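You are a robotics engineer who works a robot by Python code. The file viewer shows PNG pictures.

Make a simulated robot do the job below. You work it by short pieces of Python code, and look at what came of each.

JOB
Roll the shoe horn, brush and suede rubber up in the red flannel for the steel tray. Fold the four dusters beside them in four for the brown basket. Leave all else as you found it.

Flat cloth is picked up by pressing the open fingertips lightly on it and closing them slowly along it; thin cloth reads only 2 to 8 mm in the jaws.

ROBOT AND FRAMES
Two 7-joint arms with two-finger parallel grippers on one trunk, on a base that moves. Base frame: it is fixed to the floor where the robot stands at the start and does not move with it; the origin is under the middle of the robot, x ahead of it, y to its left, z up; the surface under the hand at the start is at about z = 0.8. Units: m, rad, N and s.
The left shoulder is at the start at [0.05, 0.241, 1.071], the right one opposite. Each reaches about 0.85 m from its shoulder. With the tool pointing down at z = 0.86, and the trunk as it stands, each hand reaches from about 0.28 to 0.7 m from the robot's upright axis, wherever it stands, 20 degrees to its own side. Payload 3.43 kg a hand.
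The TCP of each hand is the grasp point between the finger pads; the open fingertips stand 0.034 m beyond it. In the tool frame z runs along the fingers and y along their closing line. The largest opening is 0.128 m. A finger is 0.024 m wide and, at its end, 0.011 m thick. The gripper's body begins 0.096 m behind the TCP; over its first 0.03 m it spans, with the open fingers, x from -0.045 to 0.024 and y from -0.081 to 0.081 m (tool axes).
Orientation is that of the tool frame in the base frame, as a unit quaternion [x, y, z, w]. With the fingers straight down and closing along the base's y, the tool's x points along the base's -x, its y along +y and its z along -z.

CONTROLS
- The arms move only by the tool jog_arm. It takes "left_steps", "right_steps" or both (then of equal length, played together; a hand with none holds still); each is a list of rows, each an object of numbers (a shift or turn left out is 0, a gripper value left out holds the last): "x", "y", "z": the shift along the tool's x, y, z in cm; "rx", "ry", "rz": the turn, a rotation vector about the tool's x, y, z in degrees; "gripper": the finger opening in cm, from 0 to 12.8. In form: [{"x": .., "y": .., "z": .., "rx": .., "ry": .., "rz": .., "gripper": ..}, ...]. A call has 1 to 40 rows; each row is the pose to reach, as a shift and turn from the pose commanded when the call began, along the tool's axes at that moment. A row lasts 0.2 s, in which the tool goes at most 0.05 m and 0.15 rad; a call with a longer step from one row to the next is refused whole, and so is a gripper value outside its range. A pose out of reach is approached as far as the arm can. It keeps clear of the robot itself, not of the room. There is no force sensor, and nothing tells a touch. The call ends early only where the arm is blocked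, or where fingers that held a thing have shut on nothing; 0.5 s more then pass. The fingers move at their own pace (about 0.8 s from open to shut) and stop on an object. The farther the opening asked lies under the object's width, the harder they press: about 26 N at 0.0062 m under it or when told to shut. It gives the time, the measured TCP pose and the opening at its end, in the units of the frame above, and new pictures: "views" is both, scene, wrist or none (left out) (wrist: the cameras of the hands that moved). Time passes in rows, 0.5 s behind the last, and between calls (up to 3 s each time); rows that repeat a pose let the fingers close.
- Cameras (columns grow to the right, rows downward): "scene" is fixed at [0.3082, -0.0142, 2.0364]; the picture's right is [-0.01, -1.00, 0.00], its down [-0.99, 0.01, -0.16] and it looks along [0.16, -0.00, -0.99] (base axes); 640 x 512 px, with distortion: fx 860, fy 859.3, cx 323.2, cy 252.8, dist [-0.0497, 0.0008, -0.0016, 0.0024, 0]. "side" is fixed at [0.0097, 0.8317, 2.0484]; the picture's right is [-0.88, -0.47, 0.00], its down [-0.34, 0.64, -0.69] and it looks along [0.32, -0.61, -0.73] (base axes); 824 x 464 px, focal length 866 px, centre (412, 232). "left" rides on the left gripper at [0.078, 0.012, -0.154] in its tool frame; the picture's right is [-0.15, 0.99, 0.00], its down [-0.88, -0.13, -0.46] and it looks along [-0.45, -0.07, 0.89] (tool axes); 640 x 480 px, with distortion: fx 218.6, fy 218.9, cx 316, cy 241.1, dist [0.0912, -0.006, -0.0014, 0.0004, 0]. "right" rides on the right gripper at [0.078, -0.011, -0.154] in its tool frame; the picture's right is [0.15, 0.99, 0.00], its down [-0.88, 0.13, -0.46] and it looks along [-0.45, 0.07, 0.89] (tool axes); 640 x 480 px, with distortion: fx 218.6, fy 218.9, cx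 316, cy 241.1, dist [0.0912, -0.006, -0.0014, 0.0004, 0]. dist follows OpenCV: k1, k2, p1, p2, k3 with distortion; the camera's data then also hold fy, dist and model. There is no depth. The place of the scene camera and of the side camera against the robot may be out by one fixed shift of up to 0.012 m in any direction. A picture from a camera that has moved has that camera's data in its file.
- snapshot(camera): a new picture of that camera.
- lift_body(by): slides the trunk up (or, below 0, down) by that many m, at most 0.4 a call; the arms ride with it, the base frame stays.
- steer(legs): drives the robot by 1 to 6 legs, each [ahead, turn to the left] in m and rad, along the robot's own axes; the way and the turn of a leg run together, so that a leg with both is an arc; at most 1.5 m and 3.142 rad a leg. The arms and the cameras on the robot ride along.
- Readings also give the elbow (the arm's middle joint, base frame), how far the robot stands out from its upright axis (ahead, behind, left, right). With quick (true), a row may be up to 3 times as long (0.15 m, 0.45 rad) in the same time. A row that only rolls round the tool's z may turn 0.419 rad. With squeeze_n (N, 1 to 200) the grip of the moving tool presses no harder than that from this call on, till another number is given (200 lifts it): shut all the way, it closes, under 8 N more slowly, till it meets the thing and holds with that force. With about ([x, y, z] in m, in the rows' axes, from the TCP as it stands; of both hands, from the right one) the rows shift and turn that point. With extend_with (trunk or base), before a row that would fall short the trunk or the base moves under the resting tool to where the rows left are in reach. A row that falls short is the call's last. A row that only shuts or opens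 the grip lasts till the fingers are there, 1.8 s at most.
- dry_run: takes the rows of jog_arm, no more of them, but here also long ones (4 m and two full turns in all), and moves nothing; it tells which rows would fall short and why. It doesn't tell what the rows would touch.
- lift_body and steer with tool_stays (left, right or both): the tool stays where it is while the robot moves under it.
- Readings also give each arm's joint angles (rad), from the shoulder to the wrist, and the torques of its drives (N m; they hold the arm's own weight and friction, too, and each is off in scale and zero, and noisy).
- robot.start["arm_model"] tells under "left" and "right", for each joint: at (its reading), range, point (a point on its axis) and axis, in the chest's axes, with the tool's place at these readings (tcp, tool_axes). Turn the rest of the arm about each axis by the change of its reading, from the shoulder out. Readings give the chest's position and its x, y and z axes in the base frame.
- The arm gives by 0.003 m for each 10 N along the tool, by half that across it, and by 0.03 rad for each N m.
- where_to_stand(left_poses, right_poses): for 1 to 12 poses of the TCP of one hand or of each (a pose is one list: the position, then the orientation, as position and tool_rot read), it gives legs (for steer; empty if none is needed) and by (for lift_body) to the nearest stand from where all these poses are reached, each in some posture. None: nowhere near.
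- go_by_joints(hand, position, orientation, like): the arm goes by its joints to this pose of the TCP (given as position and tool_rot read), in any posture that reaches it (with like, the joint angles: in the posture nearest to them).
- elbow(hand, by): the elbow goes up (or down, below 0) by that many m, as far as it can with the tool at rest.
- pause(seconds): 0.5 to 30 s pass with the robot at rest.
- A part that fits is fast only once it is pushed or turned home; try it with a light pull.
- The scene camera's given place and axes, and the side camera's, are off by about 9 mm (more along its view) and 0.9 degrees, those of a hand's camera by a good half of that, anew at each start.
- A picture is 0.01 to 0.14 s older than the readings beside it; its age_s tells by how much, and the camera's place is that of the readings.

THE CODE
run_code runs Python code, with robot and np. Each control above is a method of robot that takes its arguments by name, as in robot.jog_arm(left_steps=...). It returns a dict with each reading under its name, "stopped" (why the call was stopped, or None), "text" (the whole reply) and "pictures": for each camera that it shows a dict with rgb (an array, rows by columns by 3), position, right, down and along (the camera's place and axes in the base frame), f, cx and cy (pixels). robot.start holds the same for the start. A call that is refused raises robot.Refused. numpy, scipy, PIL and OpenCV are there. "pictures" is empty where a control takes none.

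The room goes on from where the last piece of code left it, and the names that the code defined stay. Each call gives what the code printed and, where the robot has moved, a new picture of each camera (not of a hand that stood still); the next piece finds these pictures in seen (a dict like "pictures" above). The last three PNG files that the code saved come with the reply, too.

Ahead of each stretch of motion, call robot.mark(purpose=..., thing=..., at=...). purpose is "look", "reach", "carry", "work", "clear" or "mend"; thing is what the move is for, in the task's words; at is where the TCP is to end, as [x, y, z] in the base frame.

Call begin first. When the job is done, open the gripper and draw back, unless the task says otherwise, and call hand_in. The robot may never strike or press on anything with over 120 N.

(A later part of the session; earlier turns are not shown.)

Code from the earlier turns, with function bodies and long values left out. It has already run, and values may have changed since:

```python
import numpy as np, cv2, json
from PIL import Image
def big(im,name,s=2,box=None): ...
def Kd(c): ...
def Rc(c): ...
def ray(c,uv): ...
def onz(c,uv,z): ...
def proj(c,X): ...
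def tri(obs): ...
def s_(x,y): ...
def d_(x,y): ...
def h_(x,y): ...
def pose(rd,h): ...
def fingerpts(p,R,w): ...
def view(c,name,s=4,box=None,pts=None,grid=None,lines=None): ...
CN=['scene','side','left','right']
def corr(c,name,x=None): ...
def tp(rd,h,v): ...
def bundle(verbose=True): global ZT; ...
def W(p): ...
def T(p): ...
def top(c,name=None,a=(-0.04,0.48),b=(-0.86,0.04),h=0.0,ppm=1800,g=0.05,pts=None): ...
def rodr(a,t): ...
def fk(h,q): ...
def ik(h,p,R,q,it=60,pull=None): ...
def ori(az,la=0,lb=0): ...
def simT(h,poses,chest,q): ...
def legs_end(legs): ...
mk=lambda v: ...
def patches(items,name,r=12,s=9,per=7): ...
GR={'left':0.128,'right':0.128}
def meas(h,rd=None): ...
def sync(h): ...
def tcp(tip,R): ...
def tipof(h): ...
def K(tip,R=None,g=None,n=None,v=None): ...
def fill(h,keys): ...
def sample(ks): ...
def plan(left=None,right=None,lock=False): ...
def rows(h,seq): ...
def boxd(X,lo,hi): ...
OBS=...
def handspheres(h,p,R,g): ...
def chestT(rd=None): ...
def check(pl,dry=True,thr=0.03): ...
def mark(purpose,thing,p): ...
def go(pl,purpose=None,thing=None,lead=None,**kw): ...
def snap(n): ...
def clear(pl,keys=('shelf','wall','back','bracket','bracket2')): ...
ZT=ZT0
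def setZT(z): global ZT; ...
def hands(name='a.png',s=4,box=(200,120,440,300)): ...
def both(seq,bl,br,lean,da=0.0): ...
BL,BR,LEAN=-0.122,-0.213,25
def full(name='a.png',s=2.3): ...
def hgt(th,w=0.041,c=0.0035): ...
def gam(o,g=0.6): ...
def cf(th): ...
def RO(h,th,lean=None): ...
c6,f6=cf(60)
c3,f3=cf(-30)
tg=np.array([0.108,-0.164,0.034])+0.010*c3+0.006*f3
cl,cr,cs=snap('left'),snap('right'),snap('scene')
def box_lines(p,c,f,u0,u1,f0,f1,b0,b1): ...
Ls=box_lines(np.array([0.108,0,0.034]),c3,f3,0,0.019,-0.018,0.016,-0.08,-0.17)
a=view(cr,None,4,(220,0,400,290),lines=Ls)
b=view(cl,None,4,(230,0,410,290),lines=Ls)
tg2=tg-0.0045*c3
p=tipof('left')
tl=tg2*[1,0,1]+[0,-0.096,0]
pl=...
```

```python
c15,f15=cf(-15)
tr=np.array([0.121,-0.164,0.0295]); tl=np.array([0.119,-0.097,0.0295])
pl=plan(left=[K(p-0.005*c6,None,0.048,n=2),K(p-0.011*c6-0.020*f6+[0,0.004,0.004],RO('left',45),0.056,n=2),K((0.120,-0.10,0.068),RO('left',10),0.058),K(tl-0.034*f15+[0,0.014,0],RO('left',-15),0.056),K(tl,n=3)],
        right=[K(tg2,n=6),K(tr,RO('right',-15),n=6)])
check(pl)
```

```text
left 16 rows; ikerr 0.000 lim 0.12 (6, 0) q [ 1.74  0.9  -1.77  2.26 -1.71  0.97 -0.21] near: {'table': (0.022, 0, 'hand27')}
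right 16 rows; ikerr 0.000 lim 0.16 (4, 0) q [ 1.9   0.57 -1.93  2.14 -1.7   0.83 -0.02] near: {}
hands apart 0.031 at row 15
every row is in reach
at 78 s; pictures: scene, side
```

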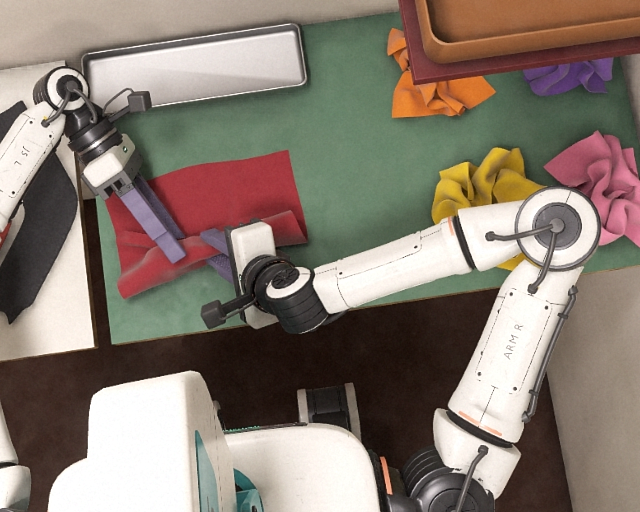

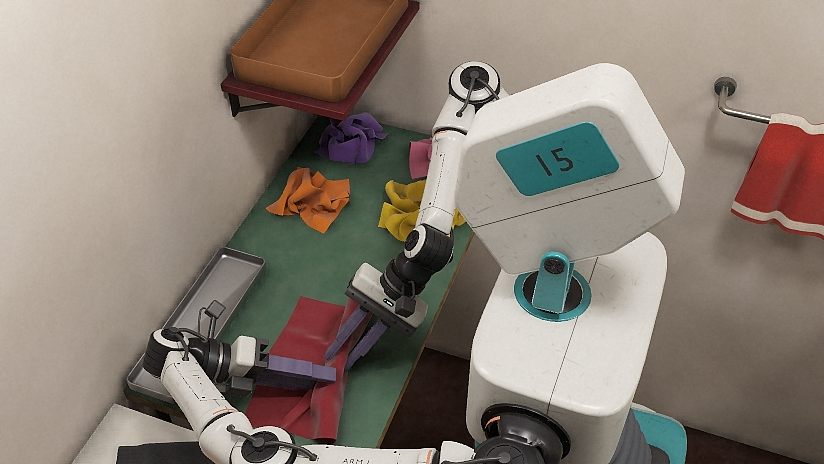

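```python
rd=go(pl,'work','red flannel','left')
full('d.png')
view(snap('scene'),'b.png',6,(100,170,330,310));
```

```text
left t=81.7 tip [ 0.1193 -0.0973  0.0288] off mm [ 0.3 -0.3 -0.7] rot 0.1 grip 0.0561 elbow [-0.03  0.3   0.31] q [ 1.76  0.9  -1.8   2.25 -1.7   0.96 -0.21] tq [9.52, -0.27, 6.21, -1.05, -0.17, -0.62, -0.03]
right t=81.7 tip [ 0.1209 -0.1637  0.0293] off mm [-0.2  0.4 -0.2] rot 0.3 grip 0.02 elbow [ 0.01 -0.56  0.35] q [ 1.9   0.57 -1.94  2.14 -1.7   0.83 -0.01] tq [10.82, -1.2, 5.44, -1.92, -0.49, -0.56, 0.16]
at 83 s; pictures: scene, right, left, side, d.png, b.png
```

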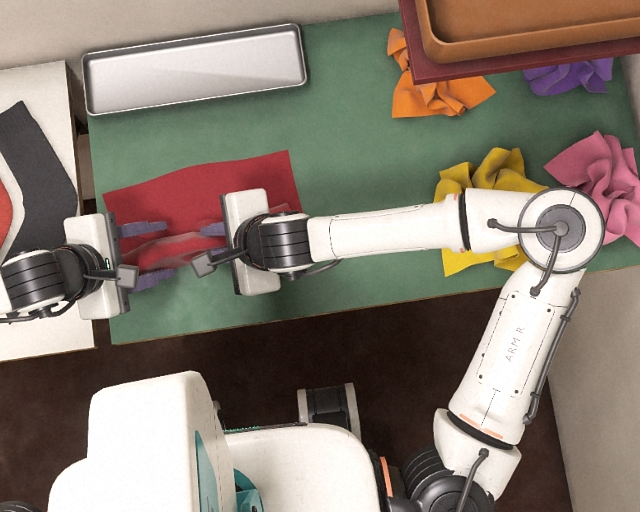

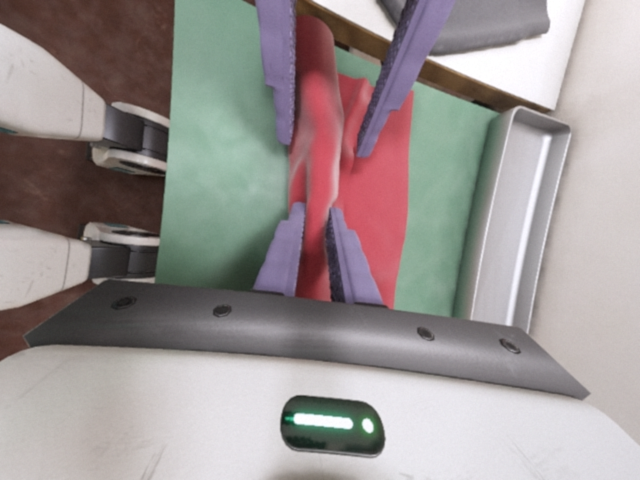

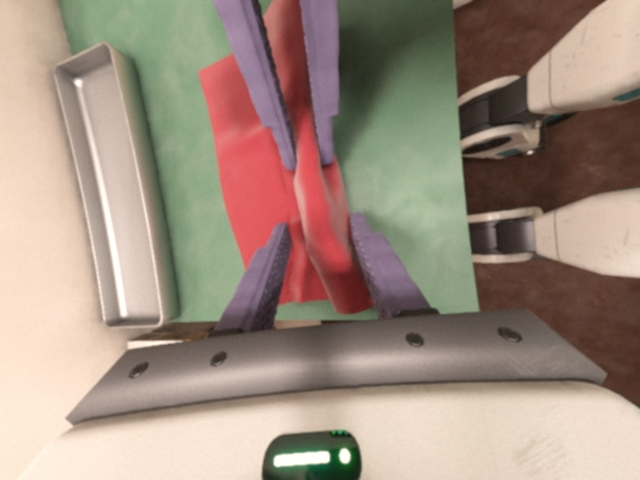

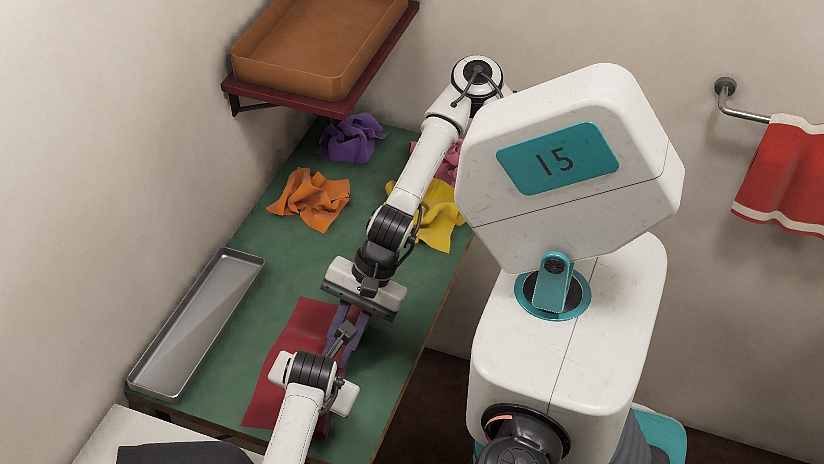

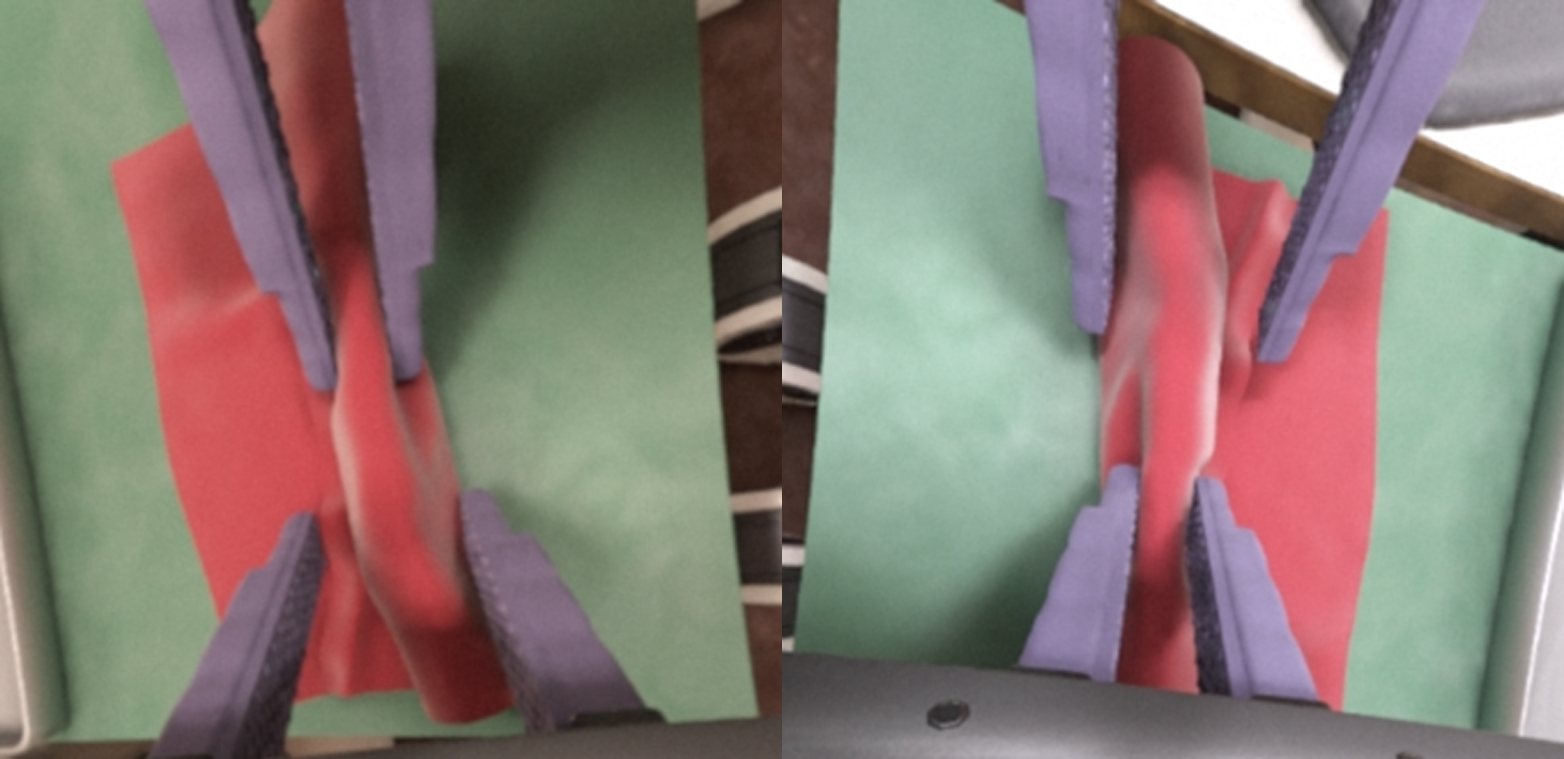

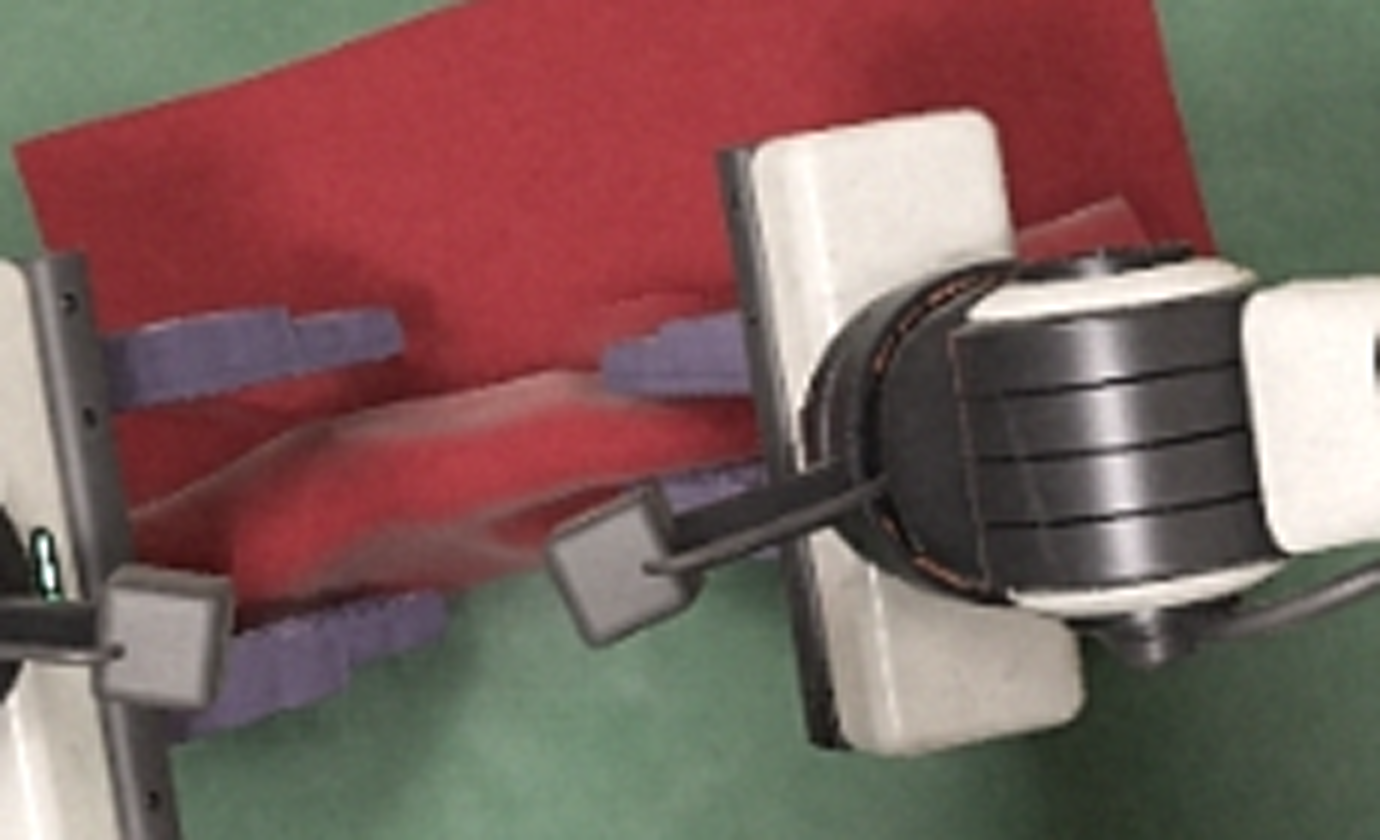

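```python
tl2=np.array([0.120,-0.097,0.0275])
rd=go(plan(left=[K(tl2,None,0.026,n=4),K(tl2,None,0.008,n=1)]),'reach','red flannel')
full('d.png')
```

```text
left t=85.7 tip [ 0.1206 -0.0971  0.0276] off mm [ 0.6 -0.1  0.1] rot 0.1 grip 0.02 elbow [-0.03  0.3   0.31] q [ 1.76  0.9  -1.8   2.25 -1.71  0.96 -0.2 ] tq [8.88, -1.1, 5.52, -0.8, 0.09, -0.46, -0.09]
at 86 s; pictures: scene, left, side, d.png
```

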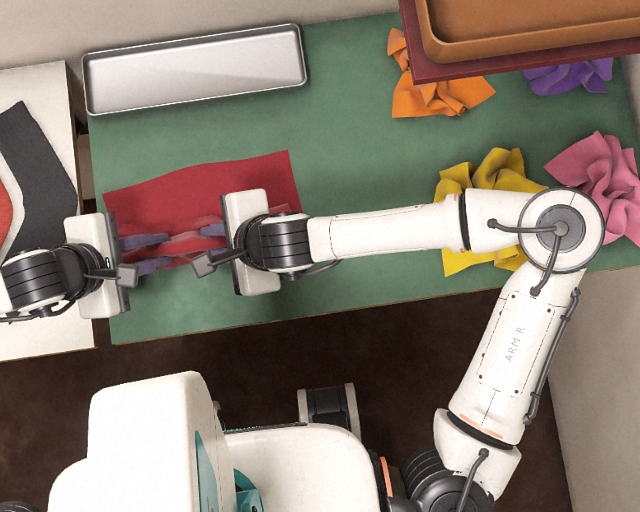

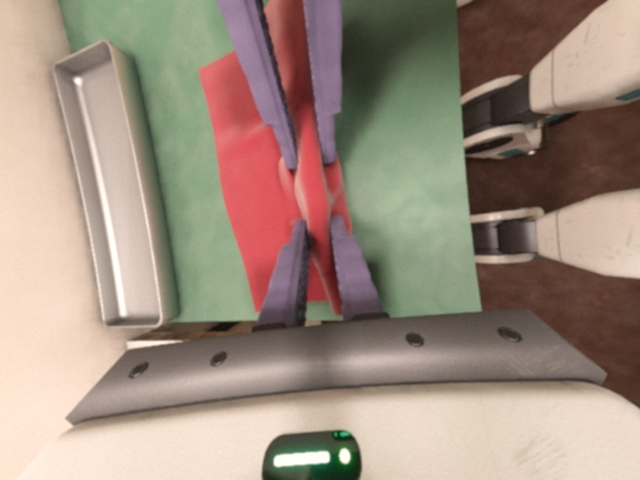

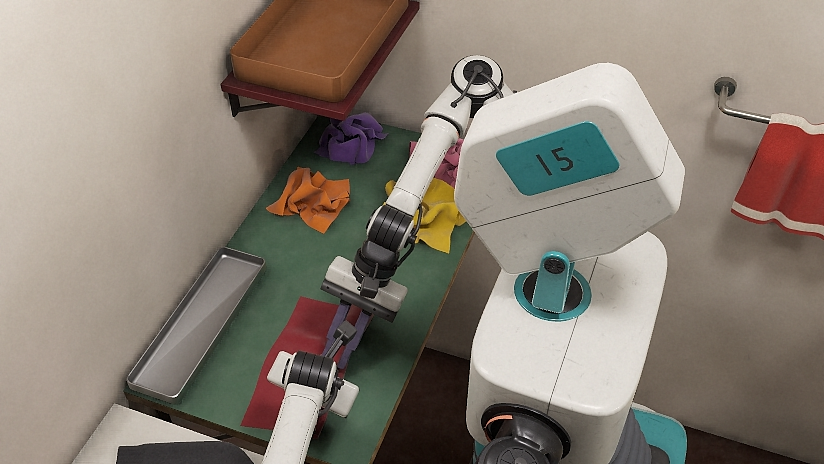

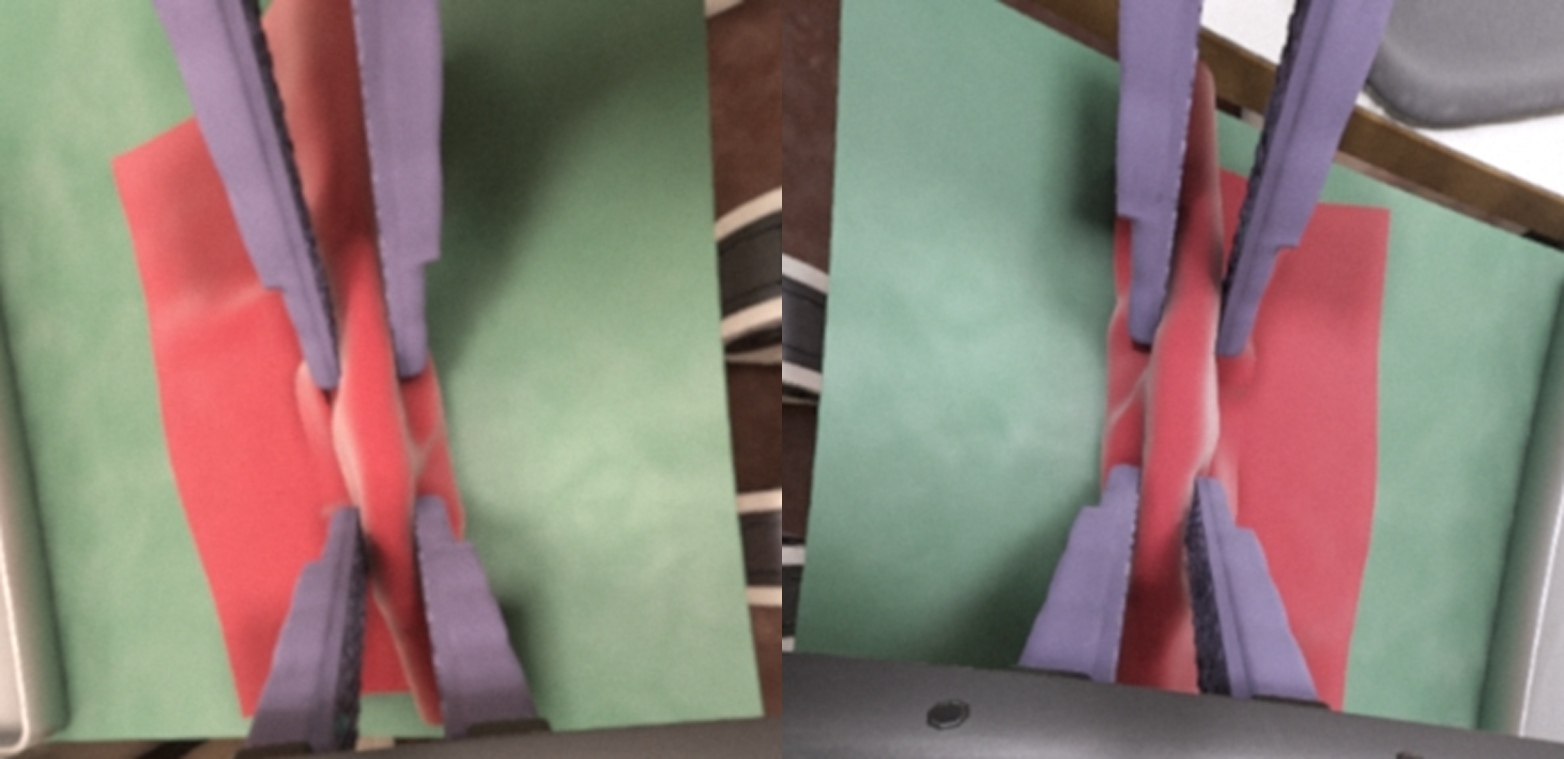

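```python
pl=both([(0.130,0.025,4,0.008,3),(0.137,0.023,25,0.008,3),(0.139,0.0235,40,0.008,2),(0.137,0.0245,54,0.008,2)],-0.097,-0.164,25)
check(pl,thr=0.04)
```

```text
left 10 rows; ikerr 0.000 lim 0.11 (6, 9) q [ 1.46  0.28 -1.75  0.74 -0.63  1.9  -0.81] near: {'white': (0.015, 9, 'hand1'), 'table': (0.031, 9, 'hand27')}
right 10 rows; ikerr 0.000 lim 0.08 (6, 9) q [ 1.44 -0.01 -1.78  0.47 -0.59  1.93 -0.82] near: {'table': (0.031, 9, 'hand23')}
hands apart 0.031 at row 7
every row is in reach
at 89 s; pictures: scene, side
```

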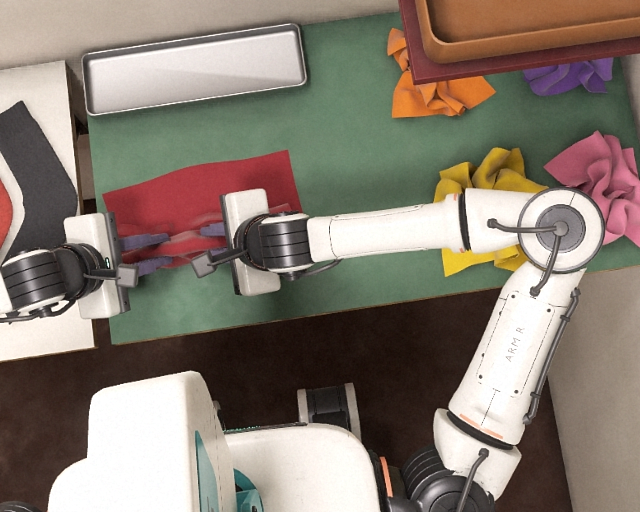

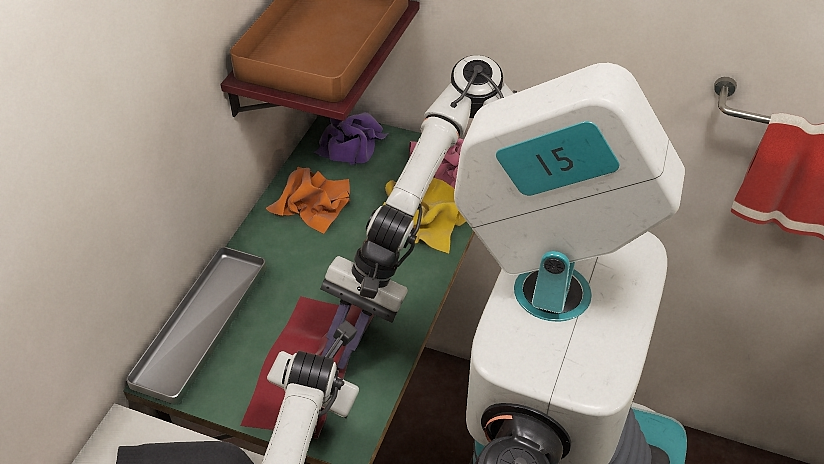

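```python
OBS['white']=([0,0.02,-0.03],[0.445,1,0.015])
rd=go(pl,'work','red flannel')
full('d.png')
top(snap('scene'),'b.png',(0.05,0.28),(-0.34,0.02),0.02,4000,0.02)
view(snap('side'),'a.png',7,(240,290,410,450));
```

```text
left t=91.6 tip [ 0.137  -0.097   0.0247] off mm [0.  0.  0.1] rot 0.2 grip 0.02 elbow [0.07 0.14 0.23] q [ 1.43  0.27 -1.7   0.73 -0.67  1.91 -0.8 ] tq [15.8, -0.17, 4.76, -1.12, 0.73, 0.03, -0.04]
right t=91.6 tip [ 0.1371 -0.1639  0.0264] off mm [0.2 0.  1.7] rot 0.6 grip 0.0198 elbow [ 0.06 -0.39  0.23] q [ 1.42 -0.02 -1.73  0.43 -0.64  1.96 -0.83] tq [14.66, -2.37, 1.63, -0.88, 0.14, 0.42, 0.13]
at 92 s; pictures: scene, right, left, side, d.png, b.png, a.png
```

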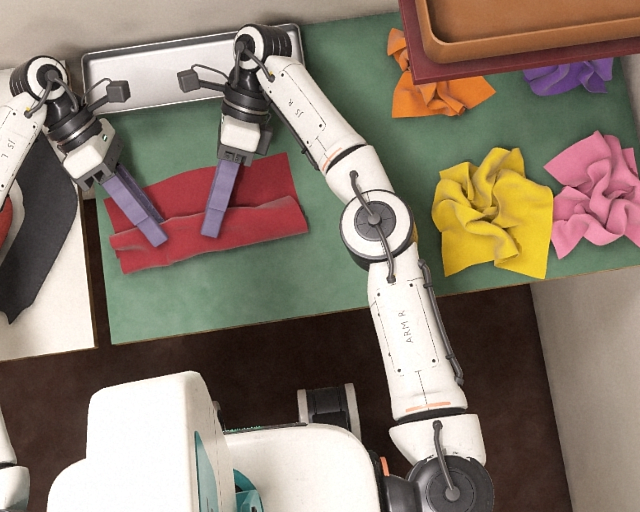

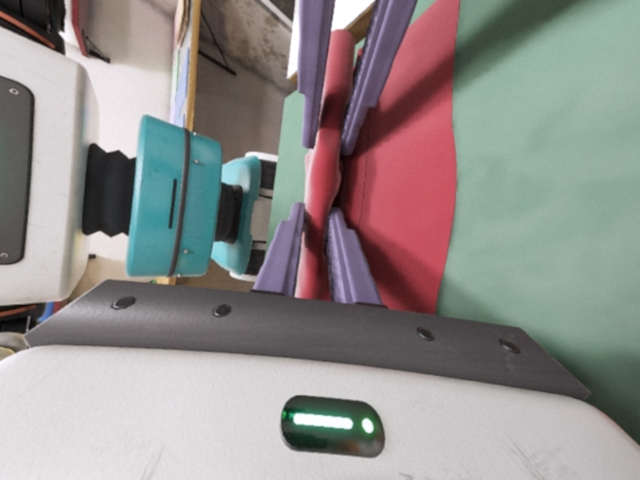

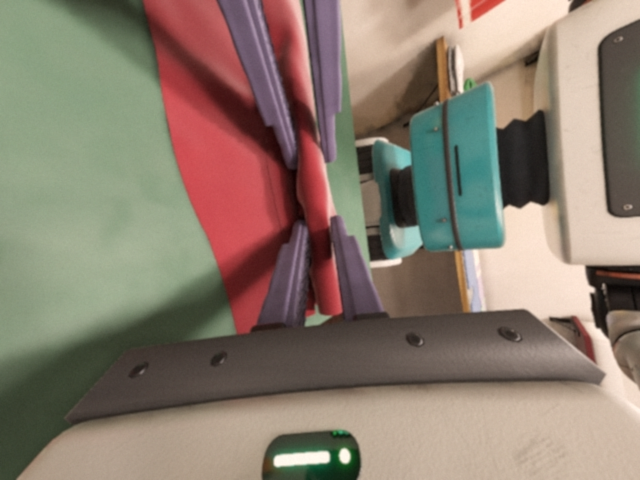

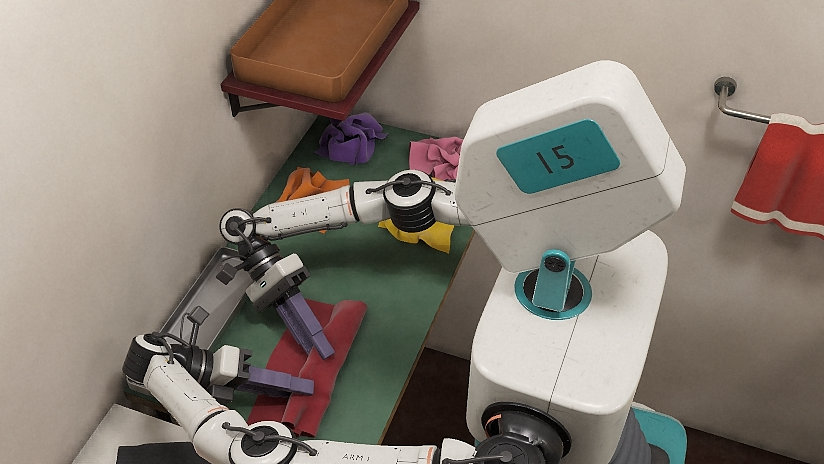

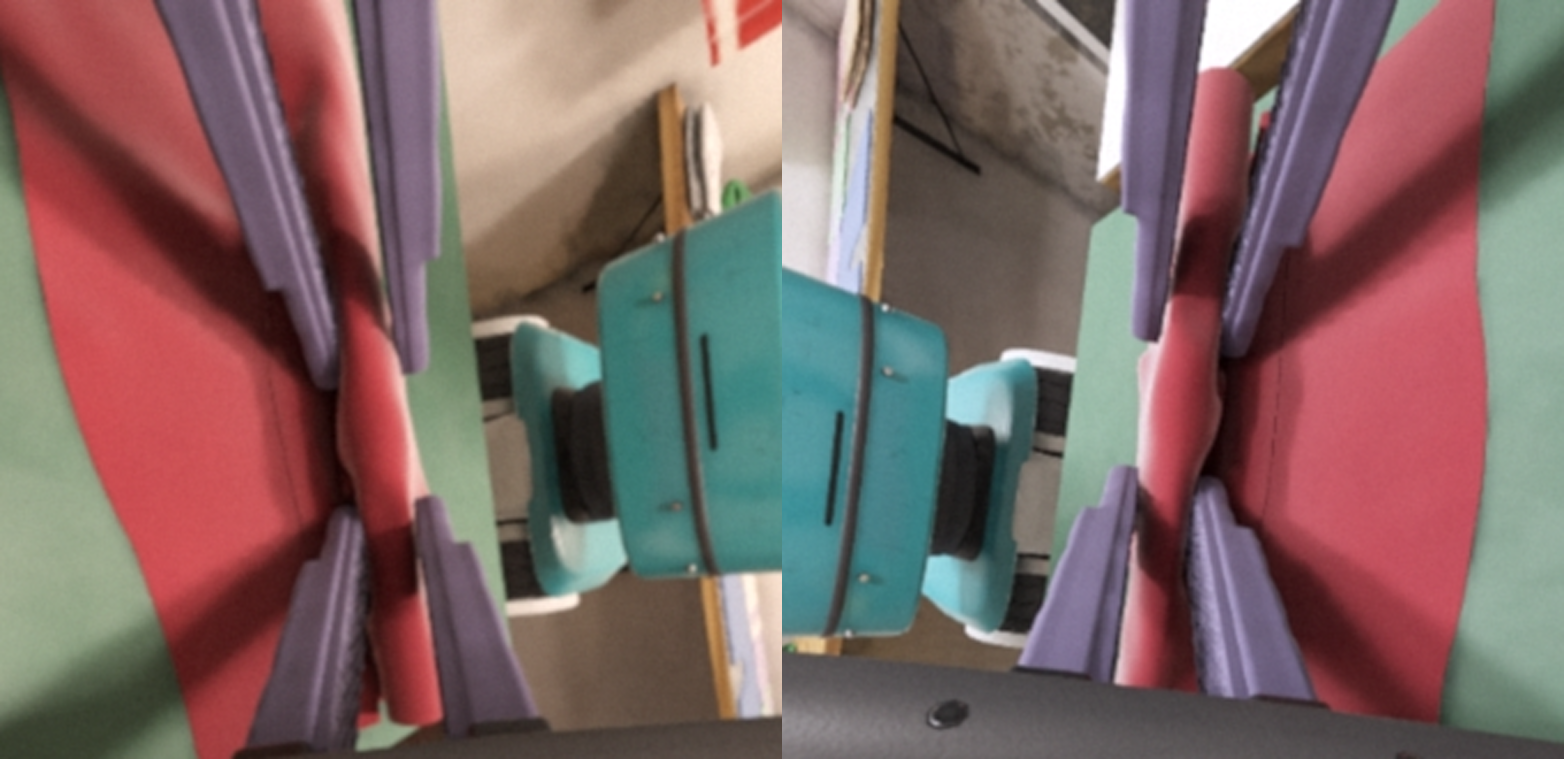

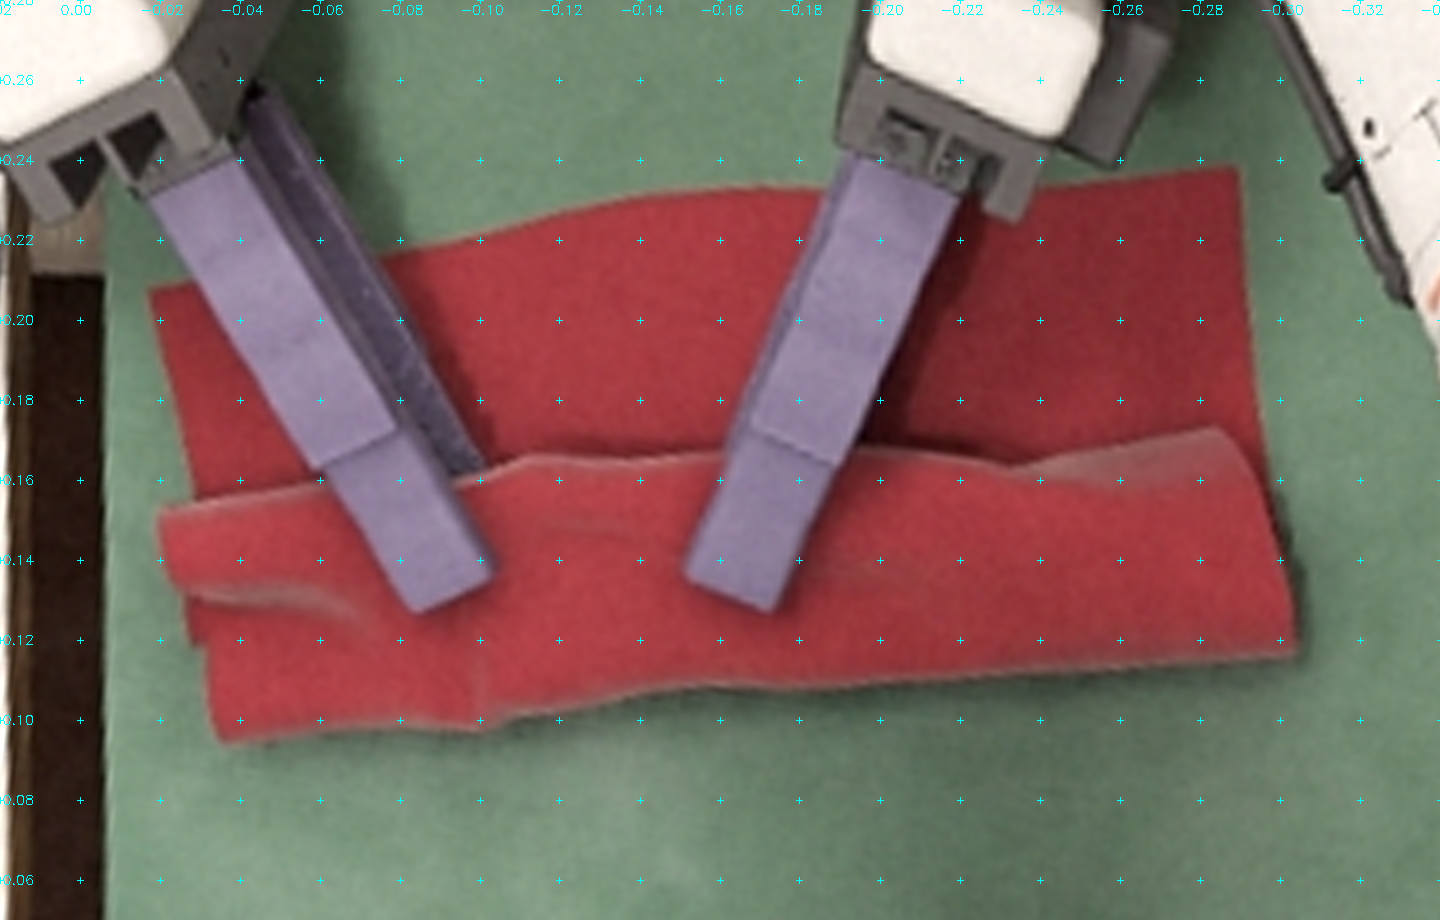

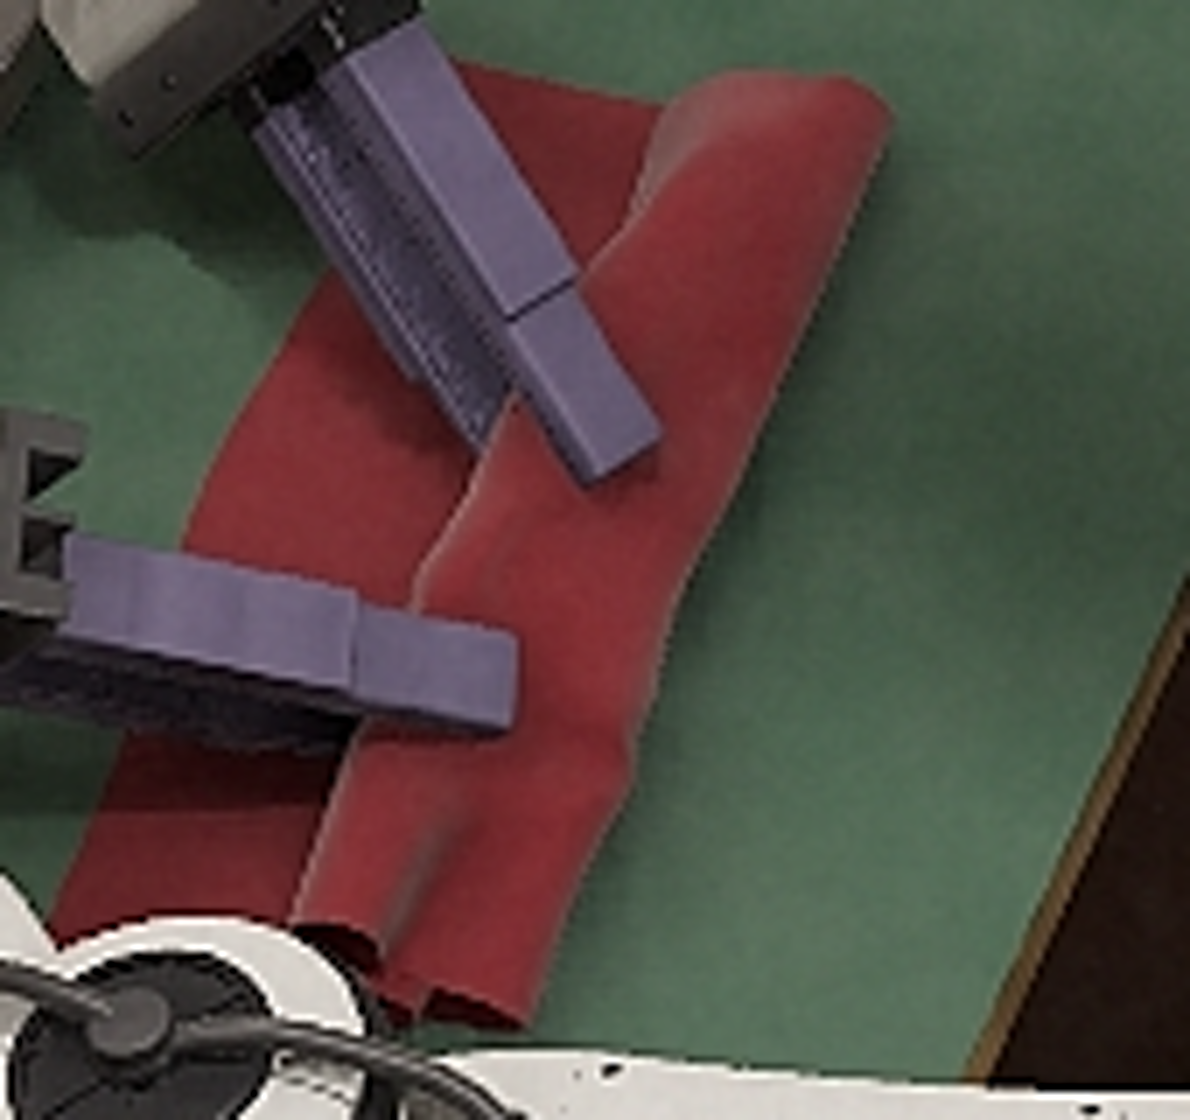

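```python
cs,cd,cl,cr=[snap(n) for n in CN]
X,e=tri([(cs,proj(cs,W([0.098,-0.100,0.02]))),(cd,(330.0,398.8))]);print(T(X),e)
rows_=[]
for h in(0.005,0.015,0.025):
    rows_.append(np.vstack([top(c,None,(0.08,0.135),(-0.31,-0.01),h,4800,0.01) for c in(cs,cd)]))
Image.fromarray(gam(np.vstack(rows_),0.8)).save('a.png')
a=view(cl,None,7,(260,140,370,260));b=view(cr,None,7,(280,120,390,240))
Image.fromarray(gam(np.hstack([a,b]),0.45)).save('b.png')
print(chestT()[0])
```

```text
[ 0.0991 -0.0993  0.016 ] [0.0004 0.0004]
[-0.2905 -0.1634  0.274 ]
at 92 s; pictures: a.png, b.png
```

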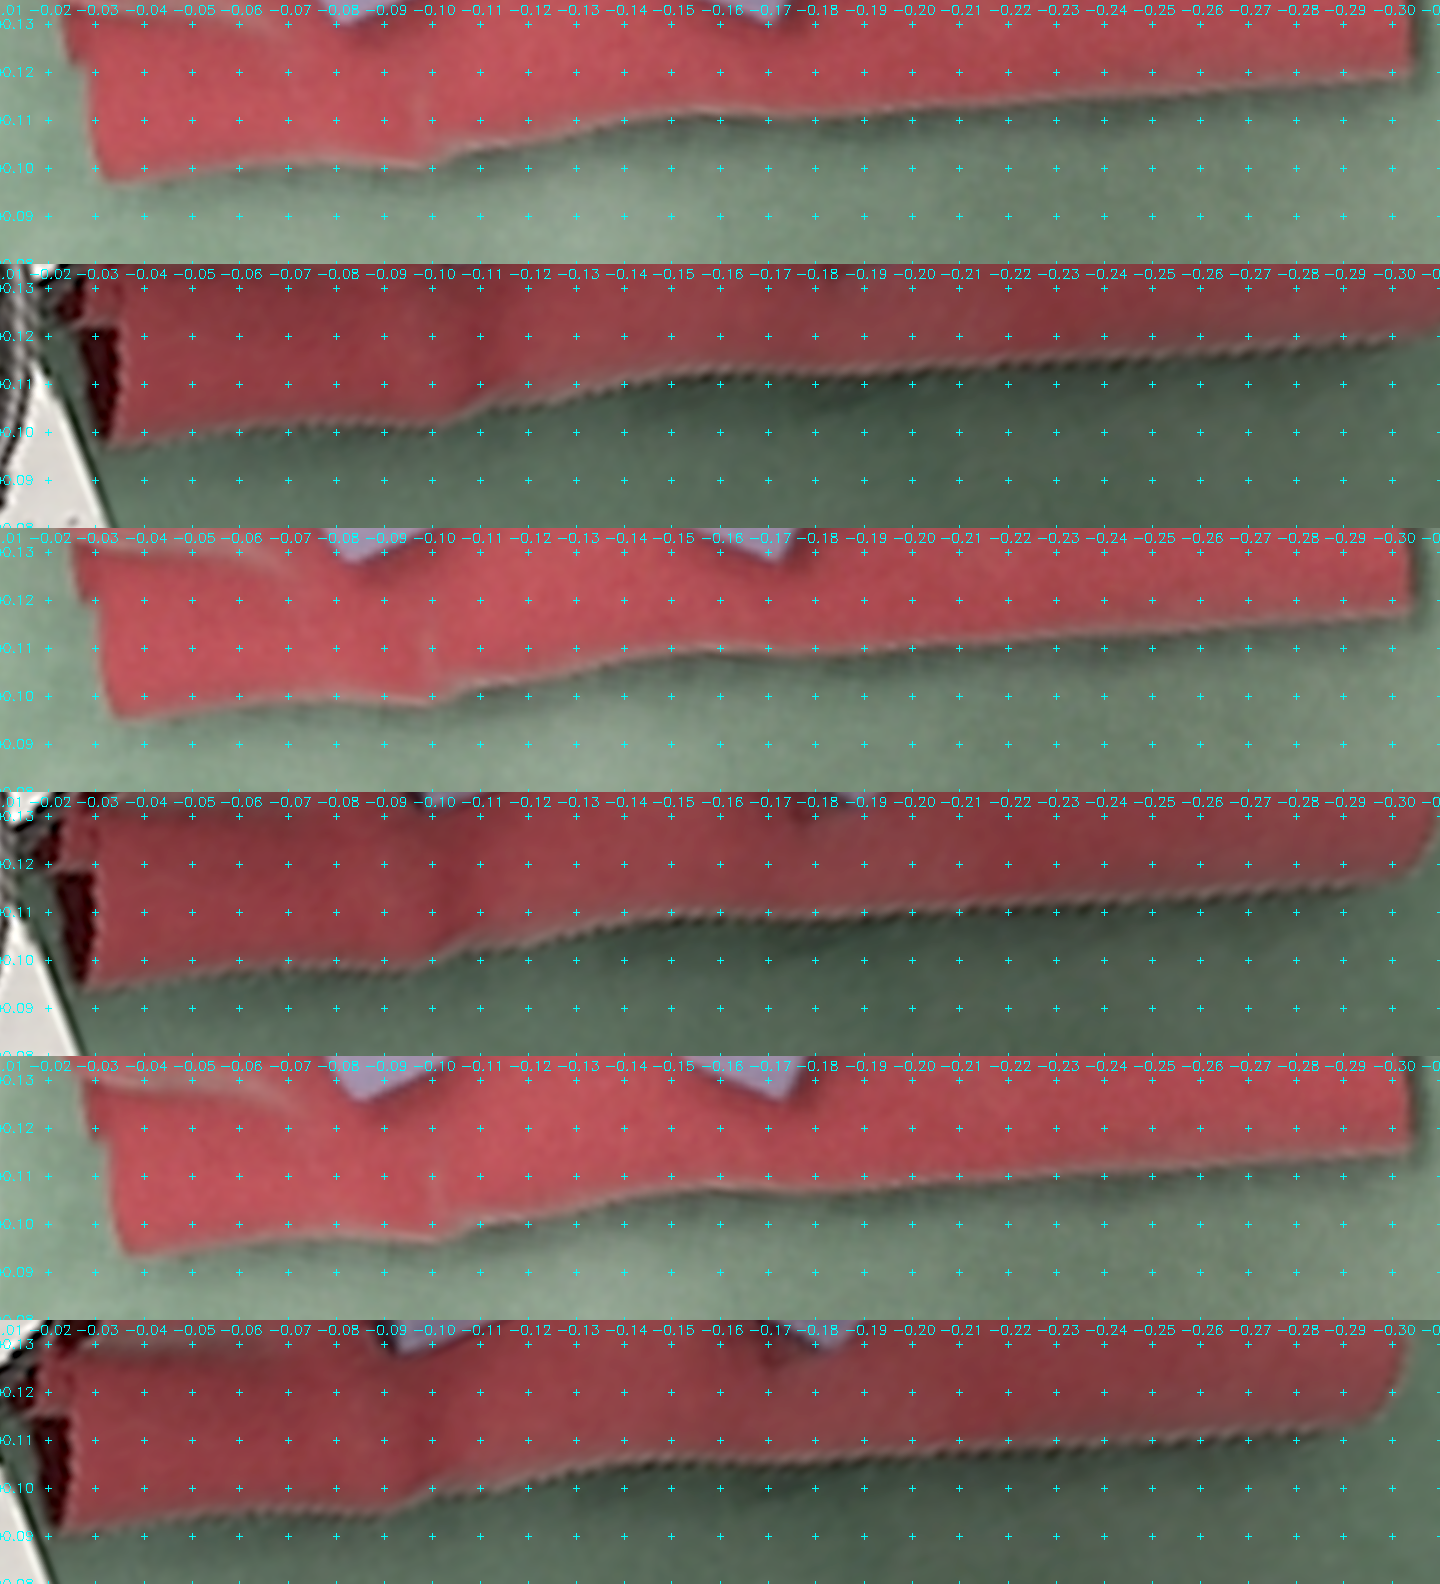

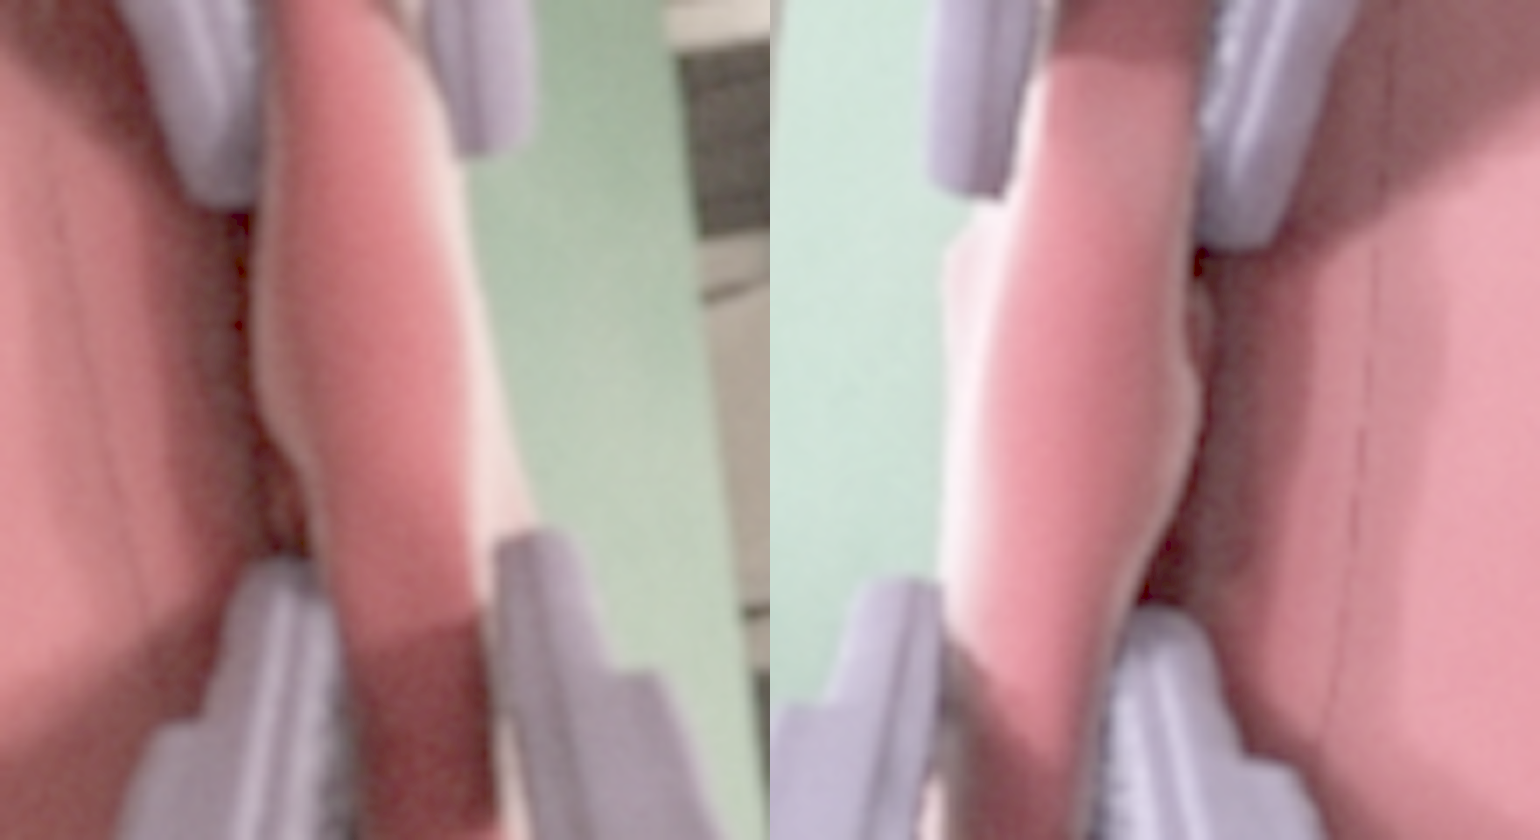

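```python
c5,f5=cf(54); GR['left']=GR['right']=0.020
def rel(h,s):
    p=tipof(h)
    return [K(p-0.007*c5,None,0.034,n=2),K(p-0.009*c5+[0.012,s*0.026,0.001],None,0.04,n=2),K(p+[0.034,s*0.036,0.020],RO(h,38),0.05,n=3),K(p+[0.020,s*0.03,0.05],RO(h,10),0.07,n=4)]
pl=plan(left=rel('left',1),right=rel('right',-1),lock=True)
check(pl,thr=0.03)
```

```text
left 11 rows; ikerr 0.000 lim 0.04 (6, 3) q [ 1.74  0.77 -1.68  1.67 -1.04  1.33 -0.66] near: {'table': (0.026, 3, 'hand27'), 'white': (0.029, 3, 'hand0')}
right 11 rows; ikerr 0.000 lim 0.03 (6, 3) q [ 1.82  0.53 -1.79  1.58 -0.96  1.21 -0.62] near: {'table': (0.026, 3, 'hand23'), 'shelf': (0.021, 8, 'arm')}
hands apart 0.031 at row 0
every row is in reach
at 92 s; pictures: scene, side
```

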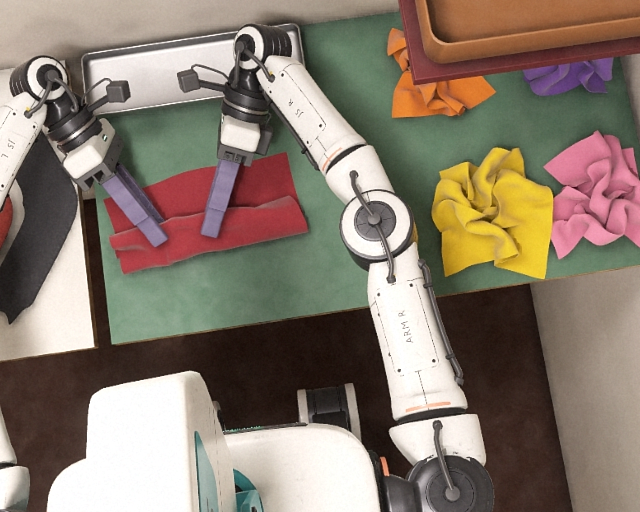

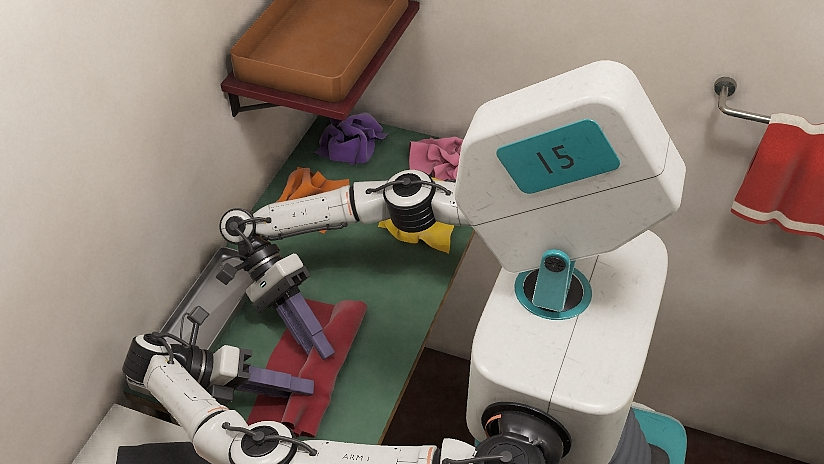

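```python
def lowfar(a,hh,th,w,b):   # tip centre such that the far finger's outer tip edge is at (a, lowest height hh)
    c,f=cf(th); return np.array([a,b,hh+0.012*np.sin(np.radians(LEAN))*np.cos(np.radians(th))])-(w/2+0.011)*c
def rel(h,s):
    b=tipof(h)[1]
    return [K(lowfar(0.149,0.0048,53,0.034,b),RO(h,53),0.034,n=2),K(lowfar(0.160,0.0048,50,0.04,b+s*0.026),RO(h,50),0.04,n=2),K(lowfar(0.190,0.006,38,0.05,b+s*0.034),RO(h,38),0.05,n=3),K((0.158,b+s*0.03,0.066),RO(h,10),0.075,n=4)]
pl=plan(left=rel('left',1),right=rel('right',-1),lock=True)
check(pl,dry=False)
rd=go(pl,'clear','red flannel')
full('d.png')
top(snap('scene'),'b.png',(0.05,0.28),(-0.34,0.02),0.015,4000,0.02)
view(snap('side'),'a.png',7,(240,290,410,450));
```

```text
left 11 rows; ikerr 0.000 lim 0.12 (6, 0) q [ 1.72  0.77 -1.68  1.67 -1.06  1.32 -0.67] near: {'table': (0.027, 1, 'hand27')}
right 11 rows; ikerr 0.000 lim 0.11 (6, 0) q [ 1.78  0.53 -1.75  1.58 -1.    1.22 -0.61] near: {'table': (0.027, 1, 'hand23'), 'shelf': (0.029, 9, 'arm')}
hands apart 0.031 at row 0
left t=94.3 tip [ 0.1588 -0.0674  0.0654] off mm [ 0.6 -0.4 -0.5] rot 0.3 grip 0.0752 elbow [0.   0.27 0.31] q [ 1.74  0.77 -1.69  1.67 -1.05  1.31 -0.67] tq [12.37, -1.14, 7.37, -1.91, 0.58, -0.16, -0.12]
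right t=94.3 tip [ 0.1582 -0.1933  0.0662] off mm [0.1 0.9 0.4] rot 0.4 grip 0.0747 elbow [ 0.02 -0.55  0.33] q [ 1.8   0.52 -1.77  1.58 -0.99  1.22 -0.61] tq [12.9, -2.18, 5.85, -2.28, 0.36, -0.09, 0.07]
at 95 s; pictures: scene, right, left, side, d.png, b.png, a.png
```

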